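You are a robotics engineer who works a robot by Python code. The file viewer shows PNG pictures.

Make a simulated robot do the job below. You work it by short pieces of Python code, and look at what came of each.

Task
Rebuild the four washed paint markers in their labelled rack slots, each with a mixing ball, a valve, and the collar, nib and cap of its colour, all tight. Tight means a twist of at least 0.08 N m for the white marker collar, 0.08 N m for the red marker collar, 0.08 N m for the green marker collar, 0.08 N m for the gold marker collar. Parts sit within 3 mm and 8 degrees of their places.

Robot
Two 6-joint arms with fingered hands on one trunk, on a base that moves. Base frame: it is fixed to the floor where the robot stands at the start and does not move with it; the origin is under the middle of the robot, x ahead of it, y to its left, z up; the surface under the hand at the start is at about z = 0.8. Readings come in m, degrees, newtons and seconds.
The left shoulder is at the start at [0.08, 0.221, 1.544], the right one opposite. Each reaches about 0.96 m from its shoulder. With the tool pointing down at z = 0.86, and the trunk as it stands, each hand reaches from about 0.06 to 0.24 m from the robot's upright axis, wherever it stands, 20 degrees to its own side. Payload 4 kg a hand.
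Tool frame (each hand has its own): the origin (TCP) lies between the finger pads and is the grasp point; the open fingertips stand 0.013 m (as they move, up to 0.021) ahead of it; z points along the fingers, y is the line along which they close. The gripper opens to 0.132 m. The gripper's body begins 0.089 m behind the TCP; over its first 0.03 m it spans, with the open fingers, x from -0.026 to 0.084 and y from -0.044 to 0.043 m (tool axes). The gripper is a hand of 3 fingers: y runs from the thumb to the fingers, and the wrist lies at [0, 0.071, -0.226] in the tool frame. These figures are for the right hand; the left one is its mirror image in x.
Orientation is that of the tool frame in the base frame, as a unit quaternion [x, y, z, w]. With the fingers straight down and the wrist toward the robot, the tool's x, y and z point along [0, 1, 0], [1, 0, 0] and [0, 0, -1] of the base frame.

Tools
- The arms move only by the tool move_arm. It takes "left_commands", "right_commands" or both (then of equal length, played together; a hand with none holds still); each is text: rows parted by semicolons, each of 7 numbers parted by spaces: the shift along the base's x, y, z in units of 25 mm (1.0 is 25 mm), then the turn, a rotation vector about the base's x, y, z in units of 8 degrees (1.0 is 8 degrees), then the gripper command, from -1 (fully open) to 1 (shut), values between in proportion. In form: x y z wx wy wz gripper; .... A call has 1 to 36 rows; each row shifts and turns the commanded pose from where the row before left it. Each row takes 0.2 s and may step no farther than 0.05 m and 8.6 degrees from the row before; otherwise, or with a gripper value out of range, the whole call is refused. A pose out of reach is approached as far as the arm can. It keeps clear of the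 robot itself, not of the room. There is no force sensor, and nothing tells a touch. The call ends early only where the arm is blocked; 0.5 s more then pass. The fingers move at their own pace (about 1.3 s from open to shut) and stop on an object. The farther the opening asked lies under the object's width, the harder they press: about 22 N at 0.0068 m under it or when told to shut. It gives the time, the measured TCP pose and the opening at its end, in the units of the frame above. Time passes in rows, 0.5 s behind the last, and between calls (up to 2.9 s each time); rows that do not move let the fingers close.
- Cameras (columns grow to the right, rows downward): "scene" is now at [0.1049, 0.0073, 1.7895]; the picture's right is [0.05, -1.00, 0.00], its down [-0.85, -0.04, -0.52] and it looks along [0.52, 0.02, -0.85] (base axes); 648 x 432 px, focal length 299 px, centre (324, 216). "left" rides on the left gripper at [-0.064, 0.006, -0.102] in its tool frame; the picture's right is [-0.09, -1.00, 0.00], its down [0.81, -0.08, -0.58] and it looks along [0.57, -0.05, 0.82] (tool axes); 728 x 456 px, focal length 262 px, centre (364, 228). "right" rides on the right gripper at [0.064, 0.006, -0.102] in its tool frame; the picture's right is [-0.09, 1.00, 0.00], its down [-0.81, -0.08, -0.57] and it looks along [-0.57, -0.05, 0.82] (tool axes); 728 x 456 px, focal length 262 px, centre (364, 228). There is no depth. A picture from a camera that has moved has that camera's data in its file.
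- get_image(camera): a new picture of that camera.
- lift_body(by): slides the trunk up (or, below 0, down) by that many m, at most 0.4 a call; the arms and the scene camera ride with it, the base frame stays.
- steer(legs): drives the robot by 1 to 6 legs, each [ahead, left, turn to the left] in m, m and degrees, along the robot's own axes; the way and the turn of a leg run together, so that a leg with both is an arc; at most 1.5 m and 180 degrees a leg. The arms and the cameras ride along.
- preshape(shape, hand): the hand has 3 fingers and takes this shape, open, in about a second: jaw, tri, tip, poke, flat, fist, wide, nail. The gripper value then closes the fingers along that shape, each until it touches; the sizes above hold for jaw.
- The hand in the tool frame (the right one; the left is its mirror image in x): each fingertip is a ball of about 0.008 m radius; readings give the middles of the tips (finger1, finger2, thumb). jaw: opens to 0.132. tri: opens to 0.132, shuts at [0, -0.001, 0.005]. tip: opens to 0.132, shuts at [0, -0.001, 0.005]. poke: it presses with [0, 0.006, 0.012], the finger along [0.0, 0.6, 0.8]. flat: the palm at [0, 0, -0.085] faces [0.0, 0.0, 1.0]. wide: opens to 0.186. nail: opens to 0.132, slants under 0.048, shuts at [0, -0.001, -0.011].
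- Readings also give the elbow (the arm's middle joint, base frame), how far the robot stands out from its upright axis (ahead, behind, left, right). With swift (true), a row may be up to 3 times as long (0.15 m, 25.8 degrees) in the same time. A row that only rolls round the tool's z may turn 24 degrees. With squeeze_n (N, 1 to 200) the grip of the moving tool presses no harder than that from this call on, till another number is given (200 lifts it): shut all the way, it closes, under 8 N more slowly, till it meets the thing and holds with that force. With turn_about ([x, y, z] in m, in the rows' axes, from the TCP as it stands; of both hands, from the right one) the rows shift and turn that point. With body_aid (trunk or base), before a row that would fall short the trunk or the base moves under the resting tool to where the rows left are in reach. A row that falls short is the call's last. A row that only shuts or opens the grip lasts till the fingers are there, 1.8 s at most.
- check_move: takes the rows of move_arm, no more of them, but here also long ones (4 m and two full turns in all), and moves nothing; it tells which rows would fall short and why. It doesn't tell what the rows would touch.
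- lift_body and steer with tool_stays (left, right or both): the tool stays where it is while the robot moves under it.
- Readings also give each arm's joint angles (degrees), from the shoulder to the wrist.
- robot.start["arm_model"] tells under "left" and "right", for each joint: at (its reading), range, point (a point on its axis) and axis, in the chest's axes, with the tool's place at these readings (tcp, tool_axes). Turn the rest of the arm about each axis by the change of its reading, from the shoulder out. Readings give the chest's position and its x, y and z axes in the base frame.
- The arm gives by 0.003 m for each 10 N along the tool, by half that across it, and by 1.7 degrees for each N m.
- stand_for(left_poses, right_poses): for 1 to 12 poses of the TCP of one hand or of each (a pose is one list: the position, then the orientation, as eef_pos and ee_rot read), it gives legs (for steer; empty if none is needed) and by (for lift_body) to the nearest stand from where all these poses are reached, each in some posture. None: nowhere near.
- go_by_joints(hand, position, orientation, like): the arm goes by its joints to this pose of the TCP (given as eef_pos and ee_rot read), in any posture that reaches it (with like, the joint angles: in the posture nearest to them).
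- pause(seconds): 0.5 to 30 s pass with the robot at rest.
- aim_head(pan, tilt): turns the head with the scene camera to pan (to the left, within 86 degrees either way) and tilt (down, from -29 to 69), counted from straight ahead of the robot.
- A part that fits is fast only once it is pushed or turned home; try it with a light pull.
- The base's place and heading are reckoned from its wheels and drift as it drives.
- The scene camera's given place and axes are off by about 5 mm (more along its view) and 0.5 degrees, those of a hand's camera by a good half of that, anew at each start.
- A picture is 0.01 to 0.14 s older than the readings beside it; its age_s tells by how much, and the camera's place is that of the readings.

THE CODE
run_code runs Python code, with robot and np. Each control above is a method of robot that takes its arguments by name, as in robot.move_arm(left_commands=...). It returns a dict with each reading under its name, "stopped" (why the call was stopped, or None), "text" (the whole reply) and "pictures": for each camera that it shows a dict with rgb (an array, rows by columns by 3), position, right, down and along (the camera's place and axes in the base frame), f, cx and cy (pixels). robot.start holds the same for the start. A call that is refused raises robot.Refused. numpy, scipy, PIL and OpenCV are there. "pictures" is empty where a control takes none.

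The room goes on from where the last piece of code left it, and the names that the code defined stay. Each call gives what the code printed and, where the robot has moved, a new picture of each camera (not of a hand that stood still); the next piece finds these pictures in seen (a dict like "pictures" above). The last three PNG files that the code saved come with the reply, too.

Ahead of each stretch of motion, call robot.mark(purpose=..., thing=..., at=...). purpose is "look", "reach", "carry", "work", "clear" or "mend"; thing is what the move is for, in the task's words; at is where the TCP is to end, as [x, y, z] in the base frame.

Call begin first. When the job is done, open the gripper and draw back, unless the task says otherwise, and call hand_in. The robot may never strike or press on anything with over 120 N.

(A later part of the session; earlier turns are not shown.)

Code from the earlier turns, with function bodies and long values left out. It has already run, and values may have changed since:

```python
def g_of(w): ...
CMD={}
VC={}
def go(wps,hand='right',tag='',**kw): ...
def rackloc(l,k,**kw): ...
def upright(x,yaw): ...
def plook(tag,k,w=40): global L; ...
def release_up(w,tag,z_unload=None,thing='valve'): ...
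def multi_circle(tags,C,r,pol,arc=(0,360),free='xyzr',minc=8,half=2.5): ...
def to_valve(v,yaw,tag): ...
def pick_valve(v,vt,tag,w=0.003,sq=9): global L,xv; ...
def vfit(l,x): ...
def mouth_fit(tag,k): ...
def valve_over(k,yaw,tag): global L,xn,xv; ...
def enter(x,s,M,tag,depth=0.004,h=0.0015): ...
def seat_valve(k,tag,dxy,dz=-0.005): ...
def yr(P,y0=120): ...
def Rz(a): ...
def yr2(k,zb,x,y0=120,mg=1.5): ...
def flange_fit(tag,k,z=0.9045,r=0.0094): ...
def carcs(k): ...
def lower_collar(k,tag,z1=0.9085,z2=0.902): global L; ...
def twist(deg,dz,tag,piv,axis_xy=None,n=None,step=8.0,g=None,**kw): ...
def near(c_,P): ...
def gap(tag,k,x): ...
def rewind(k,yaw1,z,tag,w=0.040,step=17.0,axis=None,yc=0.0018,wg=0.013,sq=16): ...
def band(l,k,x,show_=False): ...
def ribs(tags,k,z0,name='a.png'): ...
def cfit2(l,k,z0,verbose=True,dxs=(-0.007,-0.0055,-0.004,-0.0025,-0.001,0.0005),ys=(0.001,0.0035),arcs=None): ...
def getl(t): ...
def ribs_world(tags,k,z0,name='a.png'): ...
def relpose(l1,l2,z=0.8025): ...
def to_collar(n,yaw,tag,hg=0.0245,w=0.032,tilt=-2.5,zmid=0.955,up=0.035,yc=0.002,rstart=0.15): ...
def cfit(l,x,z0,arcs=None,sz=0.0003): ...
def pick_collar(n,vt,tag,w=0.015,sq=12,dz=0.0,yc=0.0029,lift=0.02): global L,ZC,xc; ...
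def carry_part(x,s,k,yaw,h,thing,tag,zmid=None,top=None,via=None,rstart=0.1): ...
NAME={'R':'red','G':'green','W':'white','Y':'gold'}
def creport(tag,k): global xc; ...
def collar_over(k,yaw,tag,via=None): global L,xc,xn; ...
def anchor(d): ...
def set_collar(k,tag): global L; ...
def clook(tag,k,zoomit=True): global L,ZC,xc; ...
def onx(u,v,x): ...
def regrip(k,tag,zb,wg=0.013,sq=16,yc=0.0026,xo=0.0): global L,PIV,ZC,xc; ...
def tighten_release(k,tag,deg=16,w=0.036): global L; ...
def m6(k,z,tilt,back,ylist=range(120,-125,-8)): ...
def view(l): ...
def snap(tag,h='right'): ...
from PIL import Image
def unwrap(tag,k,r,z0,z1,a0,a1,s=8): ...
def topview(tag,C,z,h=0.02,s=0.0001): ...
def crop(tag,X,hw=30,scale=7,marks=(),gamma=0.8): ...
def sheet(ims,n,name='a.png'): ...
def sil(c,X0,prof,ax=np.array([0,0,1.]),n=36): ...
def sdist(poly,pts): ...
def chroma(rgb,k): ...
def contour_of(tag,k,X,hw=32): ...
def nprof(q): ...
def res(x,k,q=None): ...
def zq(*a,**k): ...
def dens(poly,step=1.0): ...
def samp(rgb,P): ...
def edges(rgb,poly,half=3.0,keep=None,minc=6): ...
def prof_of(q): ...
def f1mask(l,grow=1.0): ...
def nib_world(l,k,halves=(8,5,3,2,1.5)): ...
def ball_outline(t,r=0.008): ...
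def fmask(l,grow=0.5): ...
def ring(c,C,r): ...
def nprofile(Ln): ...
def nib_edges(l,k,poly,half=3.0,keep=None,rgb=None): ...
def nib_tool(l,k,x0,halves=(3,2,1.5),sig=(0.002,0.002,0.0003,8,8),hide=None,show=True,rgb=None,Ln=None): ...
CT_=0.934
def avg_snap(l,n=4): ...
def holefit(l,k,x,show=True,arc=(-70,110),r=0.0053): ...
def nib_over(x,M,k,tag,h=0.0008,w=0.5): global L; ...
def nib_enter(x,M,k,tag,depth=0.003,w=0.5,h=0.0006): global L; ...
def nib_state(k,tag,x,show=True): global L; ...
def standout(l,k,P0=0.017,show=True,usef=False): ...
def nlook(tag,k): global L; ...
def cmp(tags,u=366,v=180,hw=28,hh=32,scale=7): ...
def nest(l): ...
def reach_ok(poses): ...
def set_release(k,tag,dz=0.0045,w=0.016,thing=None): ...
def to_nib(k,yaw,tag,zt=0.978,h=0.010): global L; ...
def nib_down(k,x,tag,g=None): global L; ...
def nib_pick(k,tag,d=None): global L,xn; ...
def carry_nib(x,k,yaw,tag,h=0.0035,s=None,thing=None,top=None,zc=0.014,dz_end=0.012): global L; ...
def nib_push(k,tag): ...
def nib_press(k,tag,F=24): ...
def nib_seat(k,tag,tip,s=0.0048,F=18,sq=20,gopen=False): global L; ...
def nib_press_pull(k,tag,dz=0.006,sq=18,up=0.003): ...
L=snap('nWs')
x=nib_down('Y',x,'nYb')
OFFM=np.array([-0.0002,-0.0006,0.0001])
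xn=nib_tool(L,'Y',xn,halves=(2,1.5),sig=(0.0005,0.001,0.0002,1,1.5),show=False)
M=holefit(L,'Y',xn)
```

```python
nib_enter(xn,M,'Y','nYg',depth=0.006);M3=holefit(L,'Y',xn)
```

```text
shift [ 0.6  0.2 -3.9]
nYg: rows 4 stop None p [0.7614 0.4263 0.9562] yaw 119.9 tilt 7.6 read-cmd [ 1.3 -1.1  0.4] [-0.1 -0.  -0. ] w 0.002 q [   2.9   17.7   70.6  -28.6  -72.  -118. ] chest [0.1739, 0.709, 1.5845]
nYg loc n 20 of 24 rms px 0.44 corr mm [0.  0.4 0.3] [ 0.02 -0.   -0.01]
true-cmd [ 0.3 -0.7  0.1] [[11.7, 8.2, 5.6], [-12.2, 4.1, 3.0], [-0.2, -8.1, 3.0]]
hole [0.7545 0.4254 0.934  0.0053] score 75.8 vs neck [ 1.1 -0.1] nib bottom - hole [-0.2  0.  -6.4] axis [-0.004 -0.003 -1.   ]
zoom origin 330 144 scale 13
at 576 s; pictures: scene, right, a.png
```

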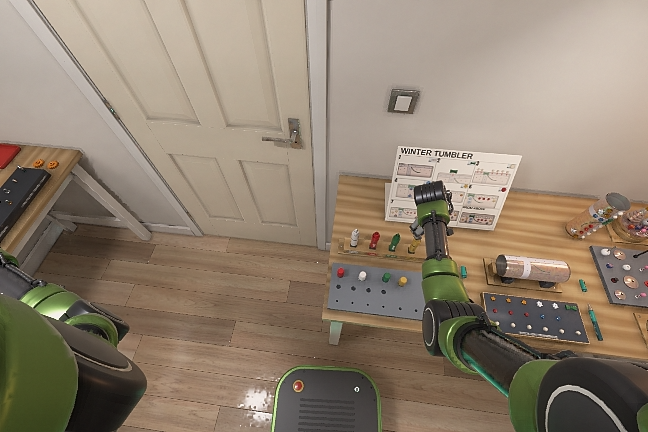

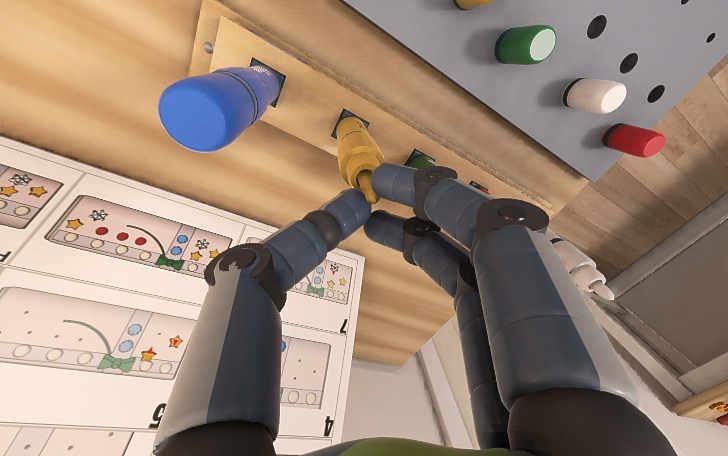

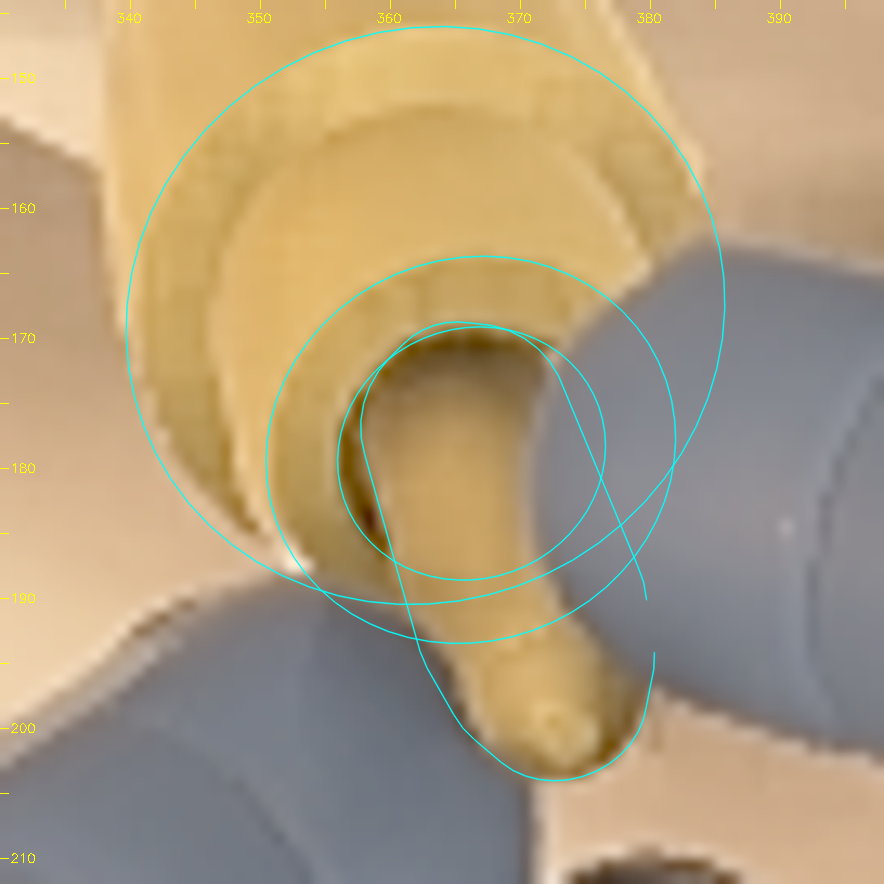

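```python
def nib_home(k,tag,F=16,sq=18,up=0.003):
    pv,Rv=VC[L['tag']];pc,Rc=CMD['right'];t=pv+Rv@xn[:3];off=pv-pc
    d=np.r_[0.5*(M[:2]-t[:2]),CT_+0.0153-t[2]+0.5*(off[2]-OFFM[2])];print('push',(d*1000).round(1))
    robot.mark(purpose='work',thing=NAME[k]+' nib',at=(pv+d).round(3).tolist())
    go([dict(p=pc+d+[0,0,0.002],n=3,ease=False),dict(p=pc+d-[0,0,0.001+F*0.0003],n=3)],tag=tag+'q',squeeze_n=sq);nlook(tag+'q',k);p,R=VC[tag+'q'];z1=p[2]
    print('stands out if not slipped',round(((p+R@xn[:3])[2]-CT_)*1000,1))
    go([dict(p=np.r_[CMD['right'][0][:2],z1+up+0.0005],n=3)],tag=tag+'r');nlook(tag+'r',k);print('up',round((VC[tag+'r'][0][2]-z1)*1000,1))
    cmp([tag+'g',tag+'q',tag+'r'],v=165,hh=50,hw=36,scale=6)
nib_home('Y','nY')
```

```text
push [-0.4  0.1 -8.3]
nYq: rows 6 stop None p [0.7605 0.4261 0.9466] yaw 119.8 tilt 7.2 read-cmd [ 0.8 -1.4  4.9] [-0.4 -0.3 -0.1] w 0.0002 q [   3.    18.    68.5  -29.   -70.3 -117.1] chest [0.1723, 0.7098, 1.5848]
nYq loc n 21 of 24 rms px 0.28 corr mm [-0.4  0.6  0.4] [ 0.02  0.03 -0.02]
z 0.9471 true-cmd [ 0.4 -1.1  5.4] [[11.7, 8.2, 5.6], [-11.8, 0.2, 1.9], [-0.3, -5.8, 2.2]]
stands out if not slipped 14.8
nYr: rows 3 stop None p [0.7602 0.427  0.9511] yaw 119.9 tilt 7.5 read-cmd [ 0.5 -0.5  0.5] [-0.2 -0.  -0. ] w 0.0 q [   2.9   17.7   69.6  -28.8  -71.1 -117.5] chest [0.1747, 0.7091, 1.583]
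nYr loc n 21 of 24 rms px 0.35 corr mm [ 0.2 -0.2  0.2] [-0.02 -0.01 -0.02]
z 0.9514 true-cmd [ 0.1 -0.5  0.8] [[11.2, 8.4, 4.9], [-11.8, 0.2, 1.9], [0.1, -6.0, 3.0]]
up 4.3
at 578 s; pictures: scene, right, a.png
```

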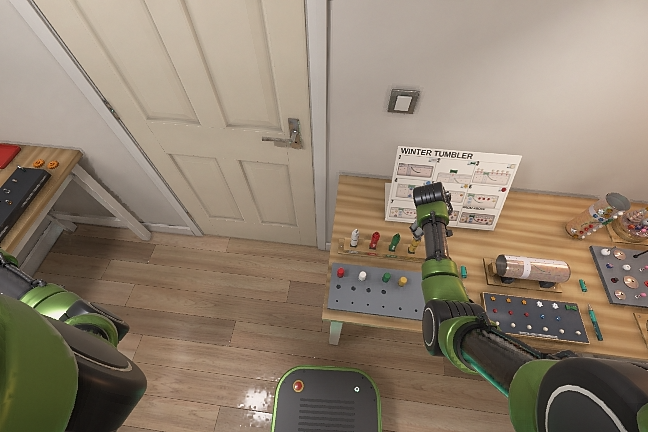

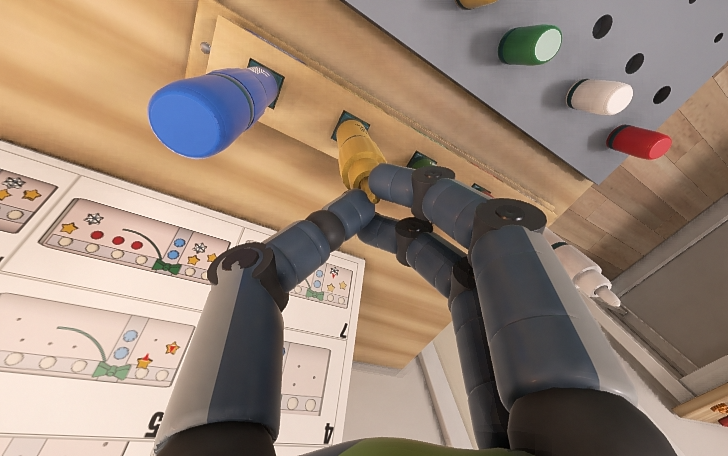

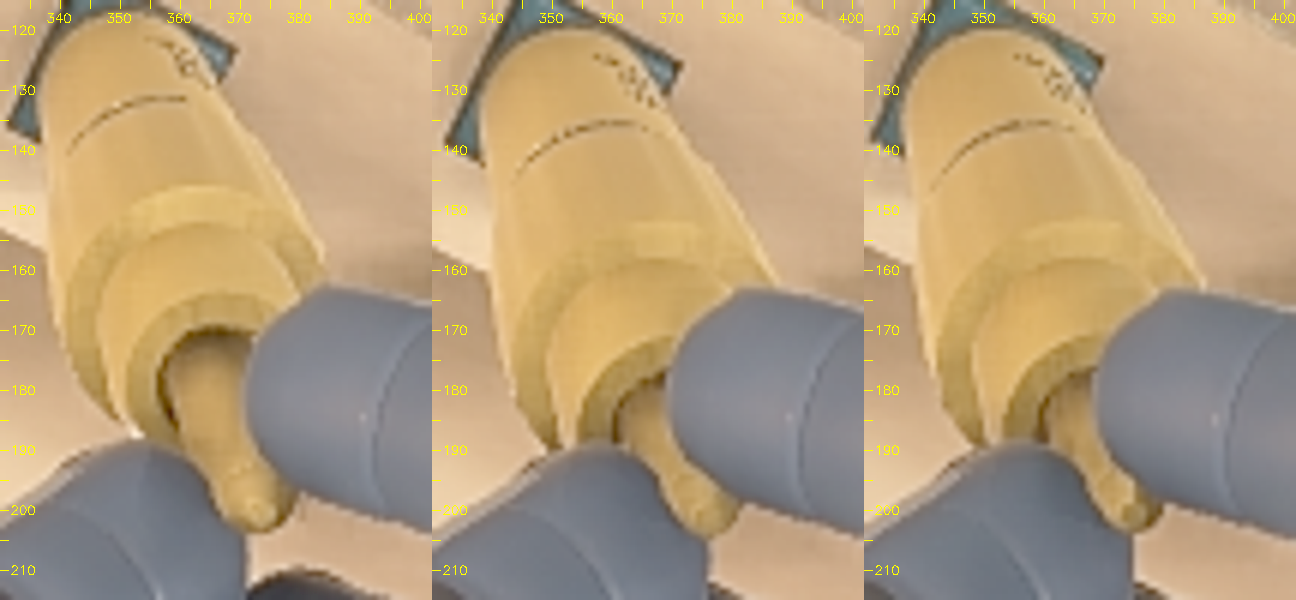

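```python
set_release('Y','nYs',dz=0.0048);L=snap('nYs');rackloc(L,'Y');avg_snap(L,3);standout(L,'Y',0.0155);Image.open('a.png').save('b.png')
x=to_nib('R',112,'nRa',zt=0.984)
```

```text
nYs: rows 3 stop None p [0.7595 0.4269 0.9455] yaw 119.9 tilt 7.5 read-cmd [-0.2 -0.6 -0.3] [-0.2 -0.  -0. ] w 0.0176 q [   2.9   17.9   68.5  -29.   -70.3 -117. ] chest [0.1749, 0.709, 1.5831]
nYs loc n 21 of 24 rms px 0.42 corr mm [ 0.7 -0.1  0.5] [-0.02 -0.04  0.  ]
hole [0.7537 0.4255 0.934  0.0053] score 64.9 vs neck [ 0.3 -0. ] nib bottom - hole [  0.1   0.1 -16.9] axis [-0.002 -0.005 -1.   ]
stands out 15.4 n 27 med 0.23 tip in tool [ 6.1  2.3 -3.7]
zoom origin 332 148 scale 13
nRa: rows 13 stop None p [0.5439 0.3245 0.8452] yaw 112.1 tilt 6.0 read-cmd [ 1.3 -0.9  1.3] [-0.  -0.   0.1] w 0.0167 q [  23.6   -8.8   82.8  -29.7  -52.2 -121.7] chest [0.1727, 0.7083, 1.5838]
['h2', 'h3', 'h4', 'w1', 'w2', 'w3', 'nG']
nRa loc 7 rms px 0.13 corr [ 0.   0.2 -0.3] [-0.04  0.   -0.06] true-cmd [ 0.5 -0.6  0.9]
nib R [0.5348 0.3232 0.8356] n 39 med 0.0
true-cmd [ 0.5 -0.6  0.9] [[11.8, 15.3, 4.8], [-11.8, 14.7, 5.2], [0.0, -17.3, 3.2]] nib in tool [8.3 0.7 9.4]
zoom origin 317 140 scale 8
at 583 s; pictures: scene, right, b.png, a.png
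```

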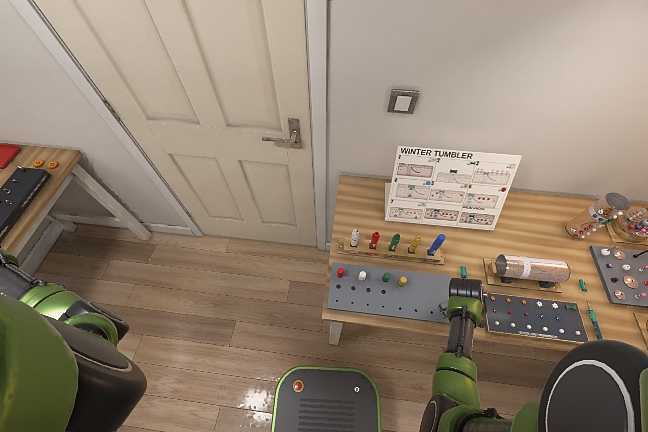

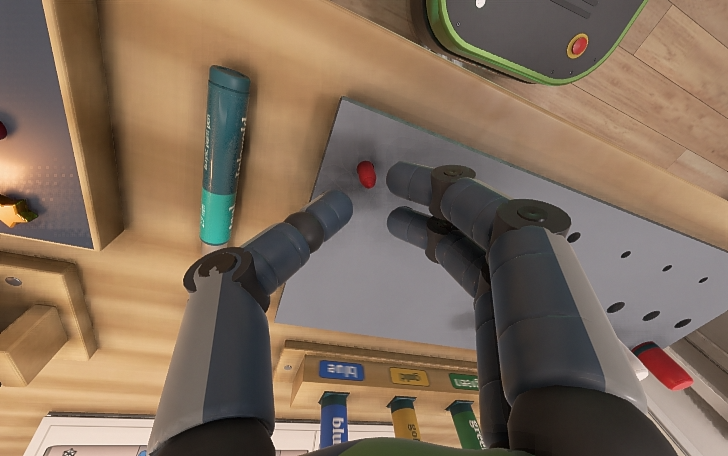

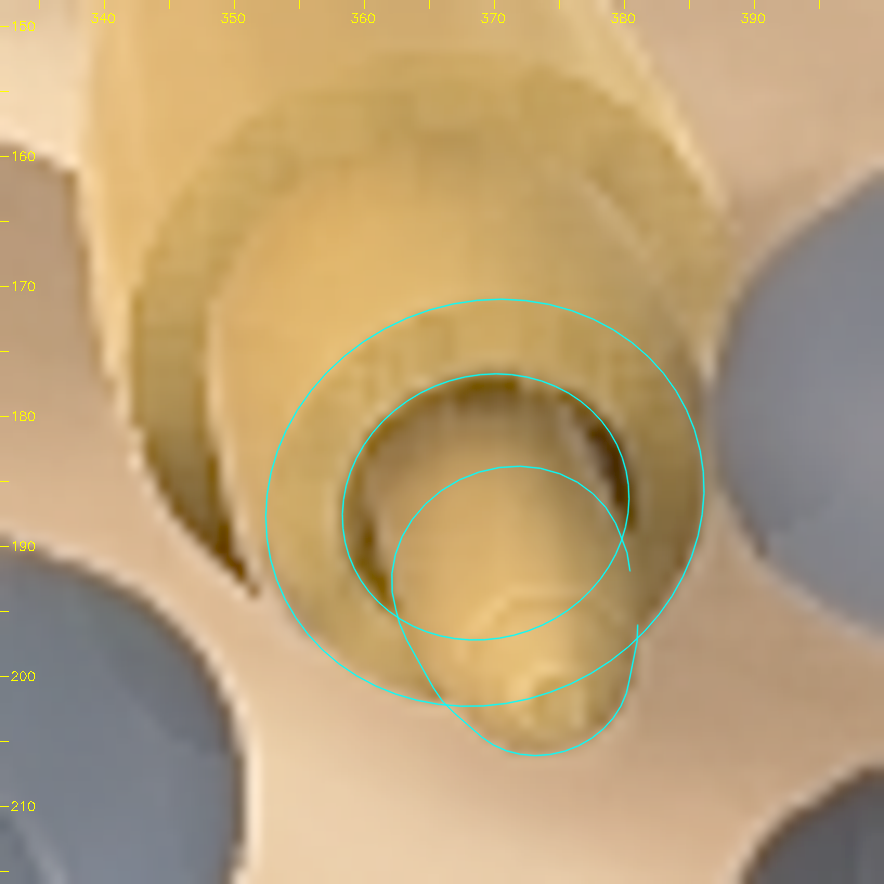

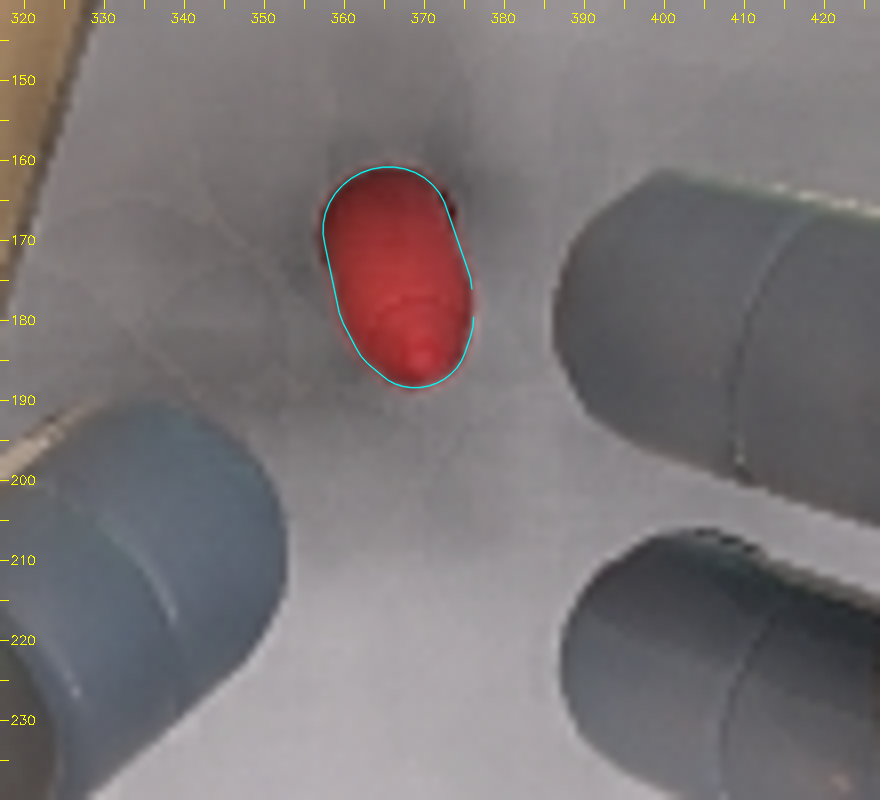

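```python
x=nib_down('R',x,'nRb')
```

```text
shift [ -1.5  -0.3 -10.1]
nRb: rows 3 stop None p [0.5411 0.3232 0.836 ] yaw 112.1 tilt 6.0 read-cmd [ 0.1 -2.   2.2] [-0.  -0.   0.1] w 0.0123 q [  23.8   -8.3   80.5  -30.4  -50.5 -120.7] chest [0.1727, 0.7083, 1.5838]
['h4', 'nG']
nRb loc 2 rms px 0.18 corr [ 0.3 -0.2 -0.7] [-0.11  0.   -0.06] true-cmd [-0.6 -1.7  0.9]
nib R [0.5345 0.3226 0.8356] n 36 med 0.03
true-cmd [-0.6 -1.7  0.9] [[12.0, 12.1, 4.8], [-11.9, 12.5, 5.1], [-0.1, -12.8, 3.1]] grip point in tool [5.8 1.  4.9]
zoom origin 327 155 scale 10
at 584 s; pictures: scene, right, a.png
```

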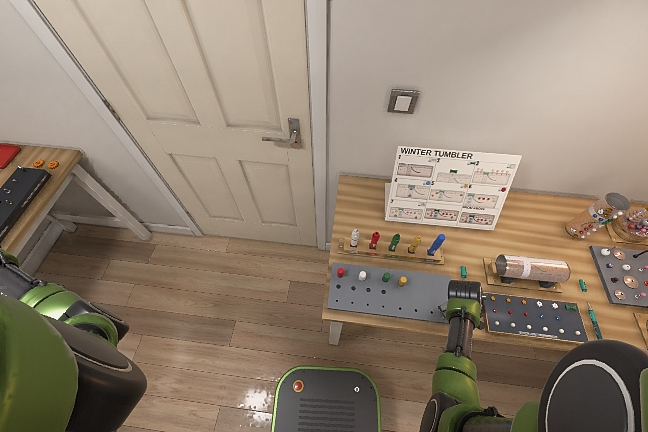

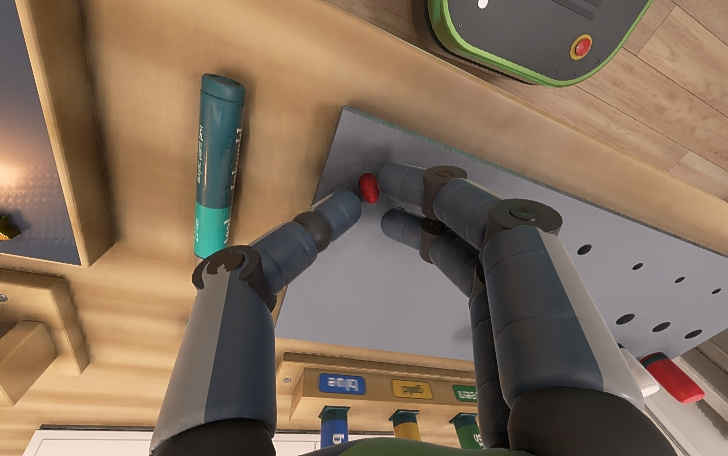

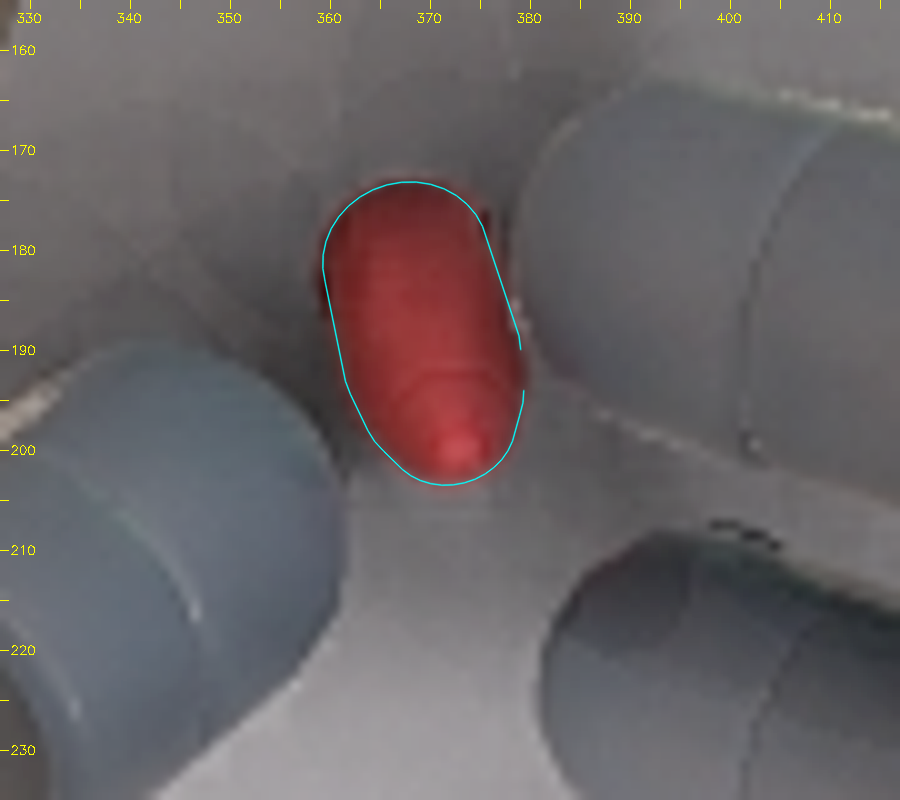

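```python
nib_pick('R','nR',d=np.array([0.0002,-0.0001,-0.0006]))
```

```text
nRc: rows 4 stop None p [0.5422 0.3233 0.833 ] yaw 112.1 tilt 6.0 read-cmd [ 1.  -1.8 -0.2] [-0.  -0.   0.1] w 0.001 q [  23.8   -8.1   80.1  -30.5  -50.3 -120.5] chest [0.1727, 0.7083, 1.5838]
['h2', 'h3', 'h4', 'w2', 'w3', 'nG']
nRc loc 6 rms px 0.08 corr [-0.1 -0.  -0.5] [-0.06  0.02 -0.06] true-cmd [ 0.5 -0.7 -0.3]
tip z in tool -2.6 [[11.8, 9.4, 5.3], [-12.1, 5.4, 4.0], [-0.4, -8.4, 3.5]]
nRd: rows 4 stop None p [0.5411 0.3236 0.8564] yaw 112.1 tilt 6.0 read-cmd [-0.1 -1.5  1.2] [-0.  -0.   0.1] w 0.0001 q [  23.8   -9.6   85.6  -29.   -53.8 -123. ] chest [0.1726, 0.7084, 1.5838]
['h1', 'h2', 'h3', 'h4', 'w1', 'w2', 'w3', 'nG']
nRd loc 8 rms px 0.14 corr [ 0.5  0.1 -0.3] [-0.07  0.01 -0.03] true-cmd [-0.6 -1.   0.6]
[[12.1, 9.5, 5.8], [-12.1, 5.4, 4.0], [-0.4, -8.4, 3.5]]
nib tip [ 6.6  2.2 -2.6] tilt [ -3.2 -10.7] bottom [ 4.9 -3.3 26.9] n 41 med 0.02
zoom origin 334 149 scale 13
at 587 s; pictures: scene, right, a.png
```

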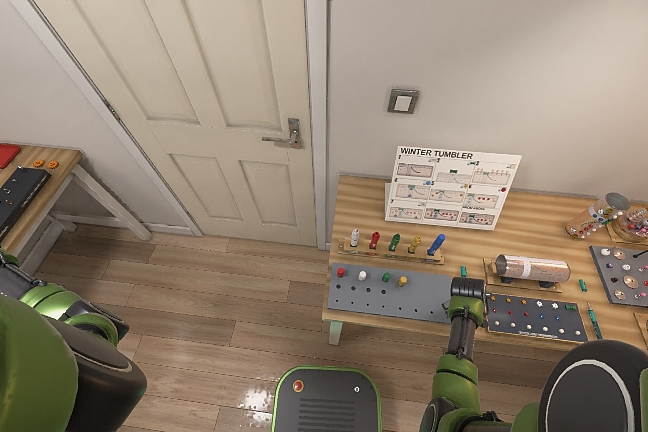

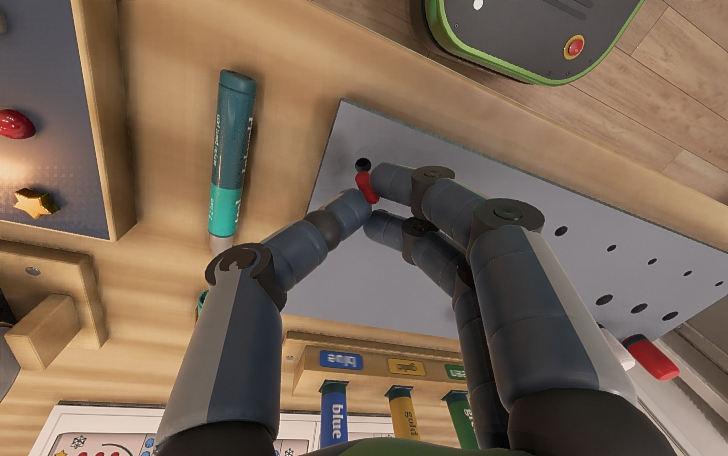

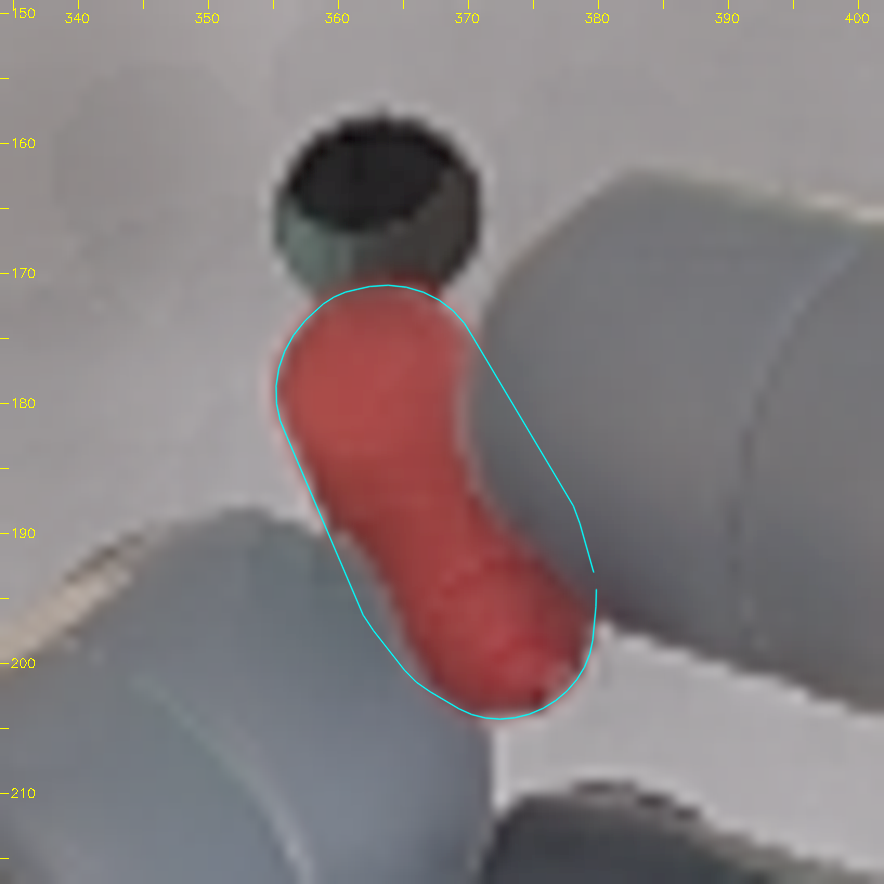

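```python
carry_nib(xn,'R',112,'nRe',zc=0.016);xn=nib_tool(L,'R',xn,halves=(2,1.5),sig=(0.0005,0.001,0.0002,1,1.5),show=False);M=holefit(L,'R',xn)
```

```text
nRe: rows 17 stop None p [0.7708 0.5664 0.9635] yaw 111.6 tilt 11.0 read-cmd [ 0.2 -0.1 -0.6] [ 0.  -0.2 -0.1] w 0.0001 q [-11.8  24.7  61.6 -29.5 -84.2 -98.6] chest [0.1741, 0.7097, 1.5845]
nRe loc n 20 of 24 rms px 0.43 corr mm [-0.  -0.1  0.1] [-0.01  0.01 -0.  ]
true-cmd [-0.1  0.3 -0.3] [[12.1, 9.5, 5.8], [-12.1, 5.4, 4.0], [-0.4, -8.4, 3.5]]
nib tip [ 6.6  1.8 -2.6] tilt [ -2.2 -10.3] bottom [ 5.5 -3.5 26.9] n 42 med 0.08
hole [0.7639 0.5652 0.934  0.0053] score 60.0 vs neck [0.  0.1] nib bottom - hole [-0.3  0.4  3. ] axis [-0.015  0.    -1.   ]
zoom origin 330 144 scale 13
at 591 s; pictures: scene, right, a.png
```

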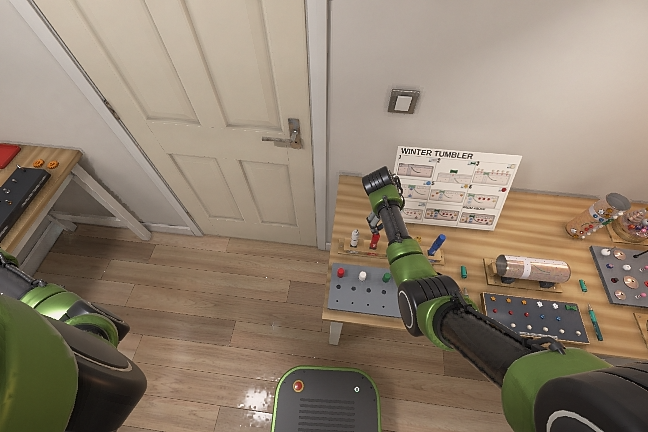

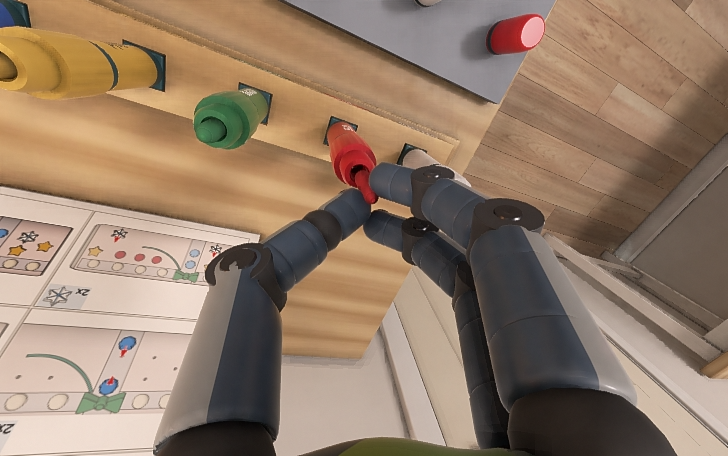

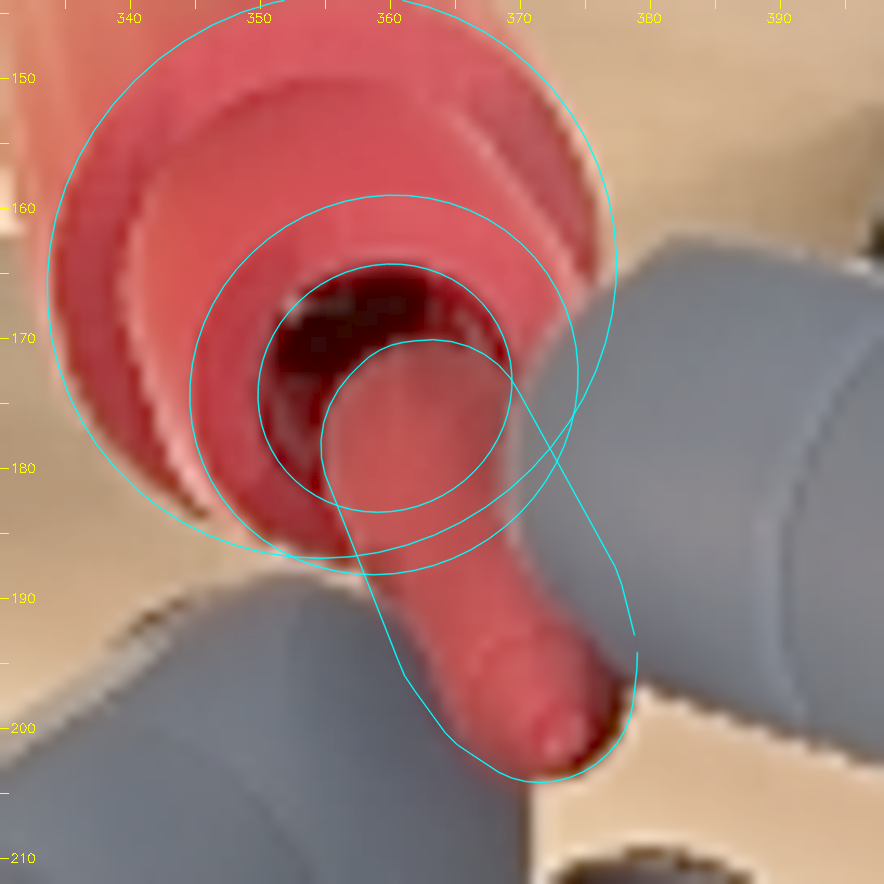

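```python
nib_enter(xn,M,'R','nRg',depth=0.006);M3=holefit(L,'R',xn)
```

```text
shift [ 0.4  0.  -3.2]
nRg: rows 4 stop None p [0.7708 0.5657 0.9555] yaw 111.6 tilt 11.0 read-cmd [-0.2 -0.8  0.6] [ 0.  -0.2 -0.1] w 0.0001 q [-11.7  24.9  59.7 -29.6 -82.7 -97.9] chest [0.1739, 0.7097, 1.5845]
nRg loc n 20 of 24 rms px 0.61 corr mm [ 0.5 -0.4  0.1] [-0.03 -0.03  0.02]
true-cmd [-0.5 -1.1  0.4] [[12.8, 9.1, 4.4], [-12.1, 5.4, 4.0], [-0.4, -8.4, 3.5]]
hole [0.765  0.5624 0.934  0.0053] score 35.9 vs neck [ 1.1 -2.6] nib bottom - hole [-1.4  1.8 -5.5] axis [-0.014  0.    -1.   ]
zoom origin 330 144 scale 13
at 593 s; pictures: scene, right, a.png
```

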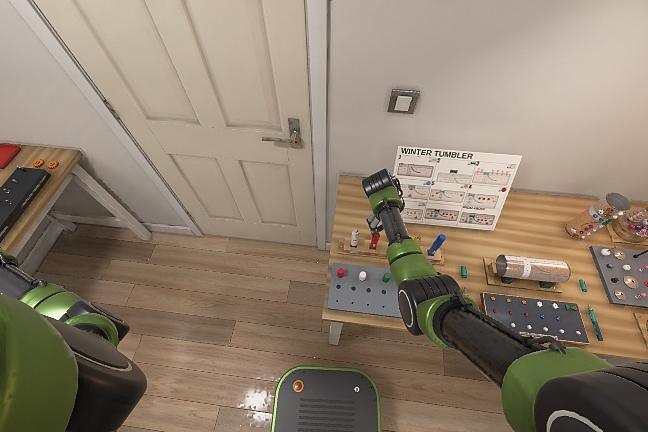

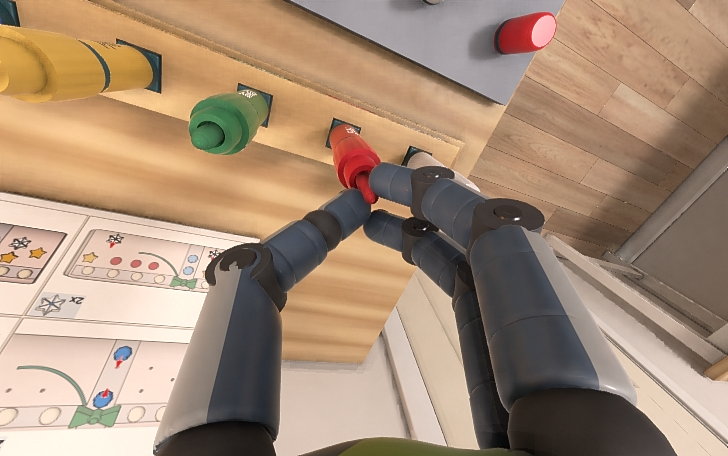

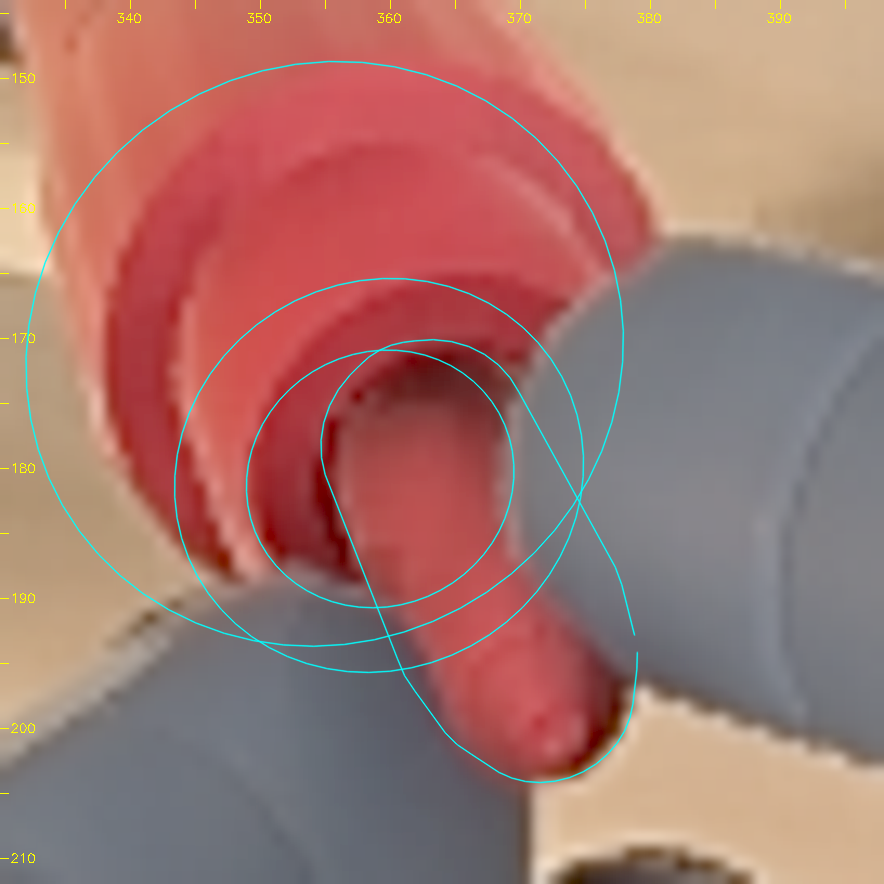

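```python
nib_home('R','nR')
```

```text
push [-0.1  0.5 -9.1]
nRq: rows 6 stop None p [0.7739 0.565  0.9477] yaw 111.6 tilt 10.8 read-cmd [ 3.  -2.   7.6] [-0.2 -0.3 -0.1] w 0.0005 q [-11.8  26.   56.6 -29.9 -80.8 -96.7] chest [0.1722, 0.7103, 1.5824]
nRq loc n 20 of 24 rms px 0.44 corr mm [-0.2  0.8  0.1] [0.04 0.02 0.01]
z 0.947 true-cmd [ 1.9 -0.4  6.9] [[12.8, 9.1, 4.4], [-11.8, -0.1, 1.6], [0.2, -4.1, 2.1]]
stands out if not slipped 16.2
nRr: rows 3 stop None p [0.772  0.5667 0.9514] yaw 111.7 tilt 10.9 read-cmd [ 1.1 -0.3  0.9] [-0.1 -0.2  0. ] w 0.0 q [-11.9  25.2  58.6 -29.7 -82.  -97.3] chest [0.1733, 0.7097, 1.5839]
nRr loc n 20 of 24 rms px 0.46 corr mm [0.2 0.5 0.1] [ 0.03 -0.02  0.01]
z 0.9514 true-cmd [-0.1  0.5  0.9] [[11.9, 6.9, 5.3], [-11.8, -0.1, 1.6], [-0.1, -6.0, 3.4]]
up 4.4
at 596 s; pictures: scene, right, a.png
```

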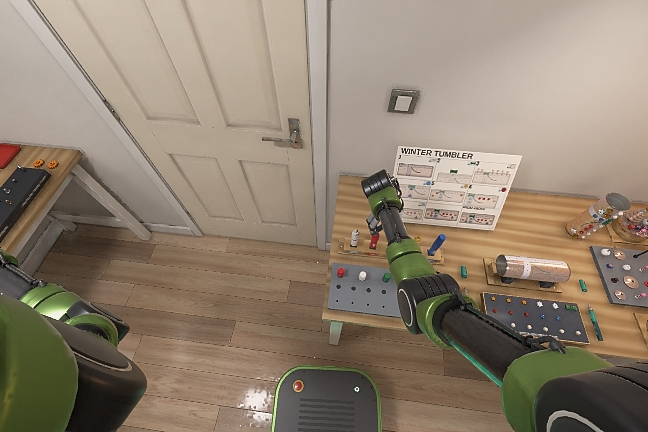

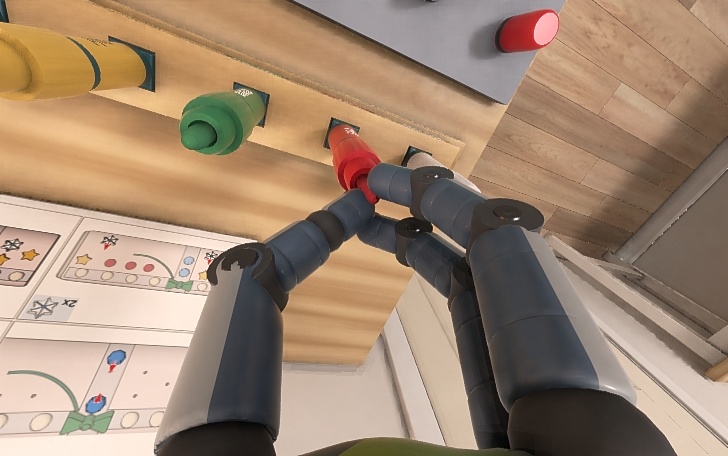

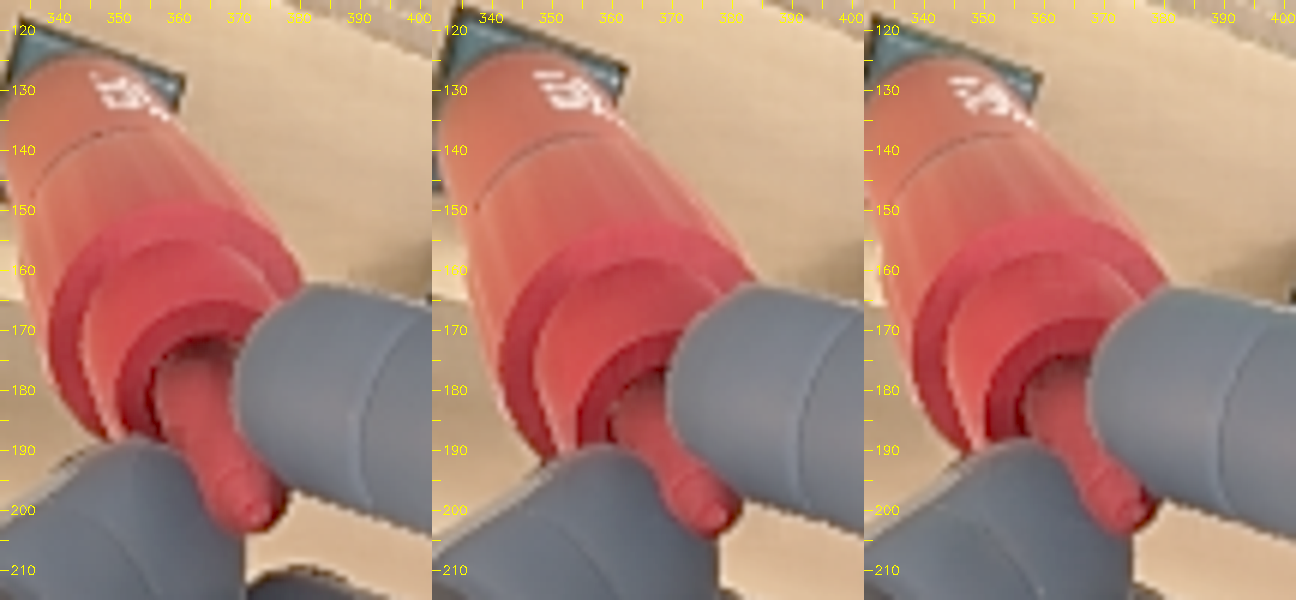

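```python
pc,Rc=CMD['right'];robot.mark(purpose='mend',thing='red nib',at=[0.771,0.567,0.948])
go([dict(g=g_of(0.012),n=1,gnow=True),dict(n=1)],tag='nRo');nlook('nRo','R');tip=standout(L,'R',0.02)
```

```text
nRo: rows 2 stop None p [0.7725 0.5664 0.9518] yaw 111.6 tilt 10.9 read-cmd [ 1.6 -0.6  1.3] [-0.1 -0.2 -0.1] w 0.0118 q [-11.8  25.3  58.5 -29.7 -82.  -97.4] chest [0.1735, 0.7097, 1.584]
nRo loc n 19 of 24 rms px 0.23 corr mm [0.3 0.4 0.1] [ 0.02 -0.02  0.  ]
z 0.9516 true-cmd [0.4 0.1 1.1] [[12.0, 14.1, 4.8], [-11.3, 12.5, 5.7], [0.0, -15.2, 4.0]]
hole [0.7641 0.5654 0.934  0.0053] score 26.8 vs neck [0.2 0.3] nib bottom - hole [ 0.4  0.5 -9.2] axis [-0.014 -0.001 -1.   ]
stands out 16.7 n 27 med 0.0 tip in tool [7.3 0.9 1.4]
zoom origin 332 148 scale 13
at 598 s; pictures: scene, right, a.png
```

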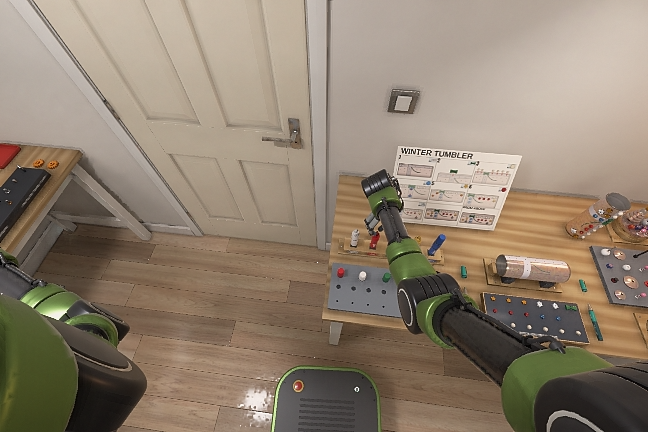

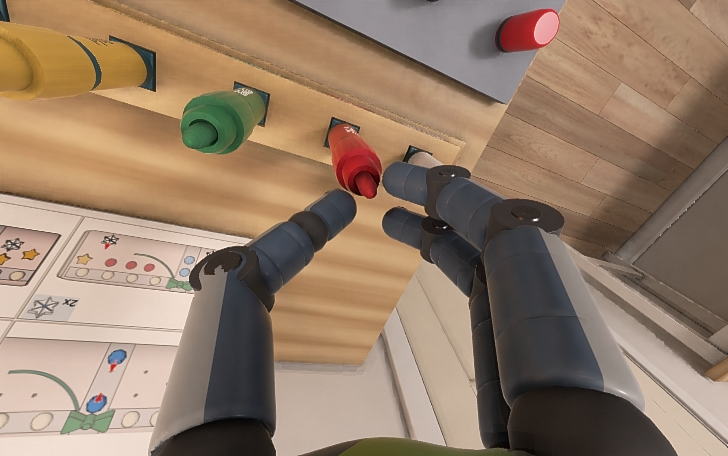

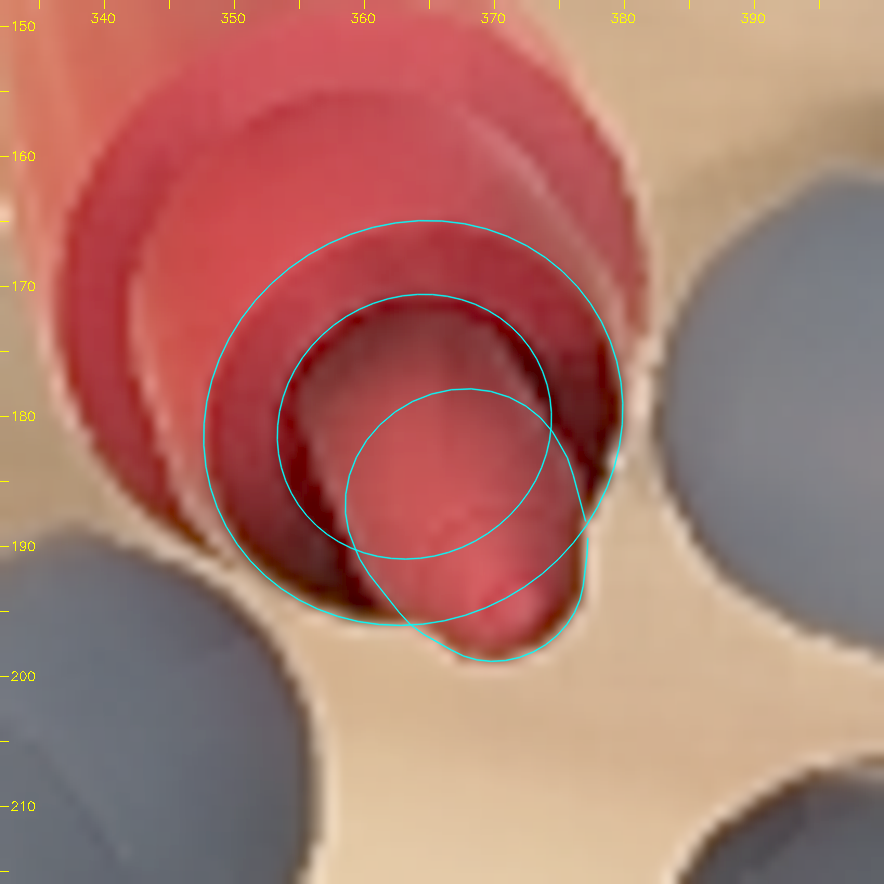

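```python
gp=nib_seat('R','nR',tip,s=0.0048)
```

```text
shift [-0.3 -0.2 -1.5]
nRp: rows 2 stop None p [0.771  0.5669 0.9485] yaw 111.6 tilt 10.9 read-cmd [ 0.3  0.1 -0.5] [-0.1 -0.2 -0.1] w 0.0105 q [-11.8  25.2  58.4 -29.7 -81.8 -97.2] chest [0.1735, 0.7096, 1.584]
nRp loc n 19 of 24 rms px 0.31 corr mm [ 0.1 -0.   0.3] [-0.01 -0.    0.01]
hole [0.7638 0.5653 0.934  0.0053] score 23.1 vs neck [-0.1  0.2] nib bottom - hole [ -0.2   0.7 -12.2] axis [-0.014 -0.001 -1.   ]
stands out 16.4 n 28 med 0.01 tip in tool [ 7.   1.  -1.2]
zoom origin 332 148 scale 13
grip point [6.8 0.1 3.5]
at 598 s; pictures: scene, a.png
```

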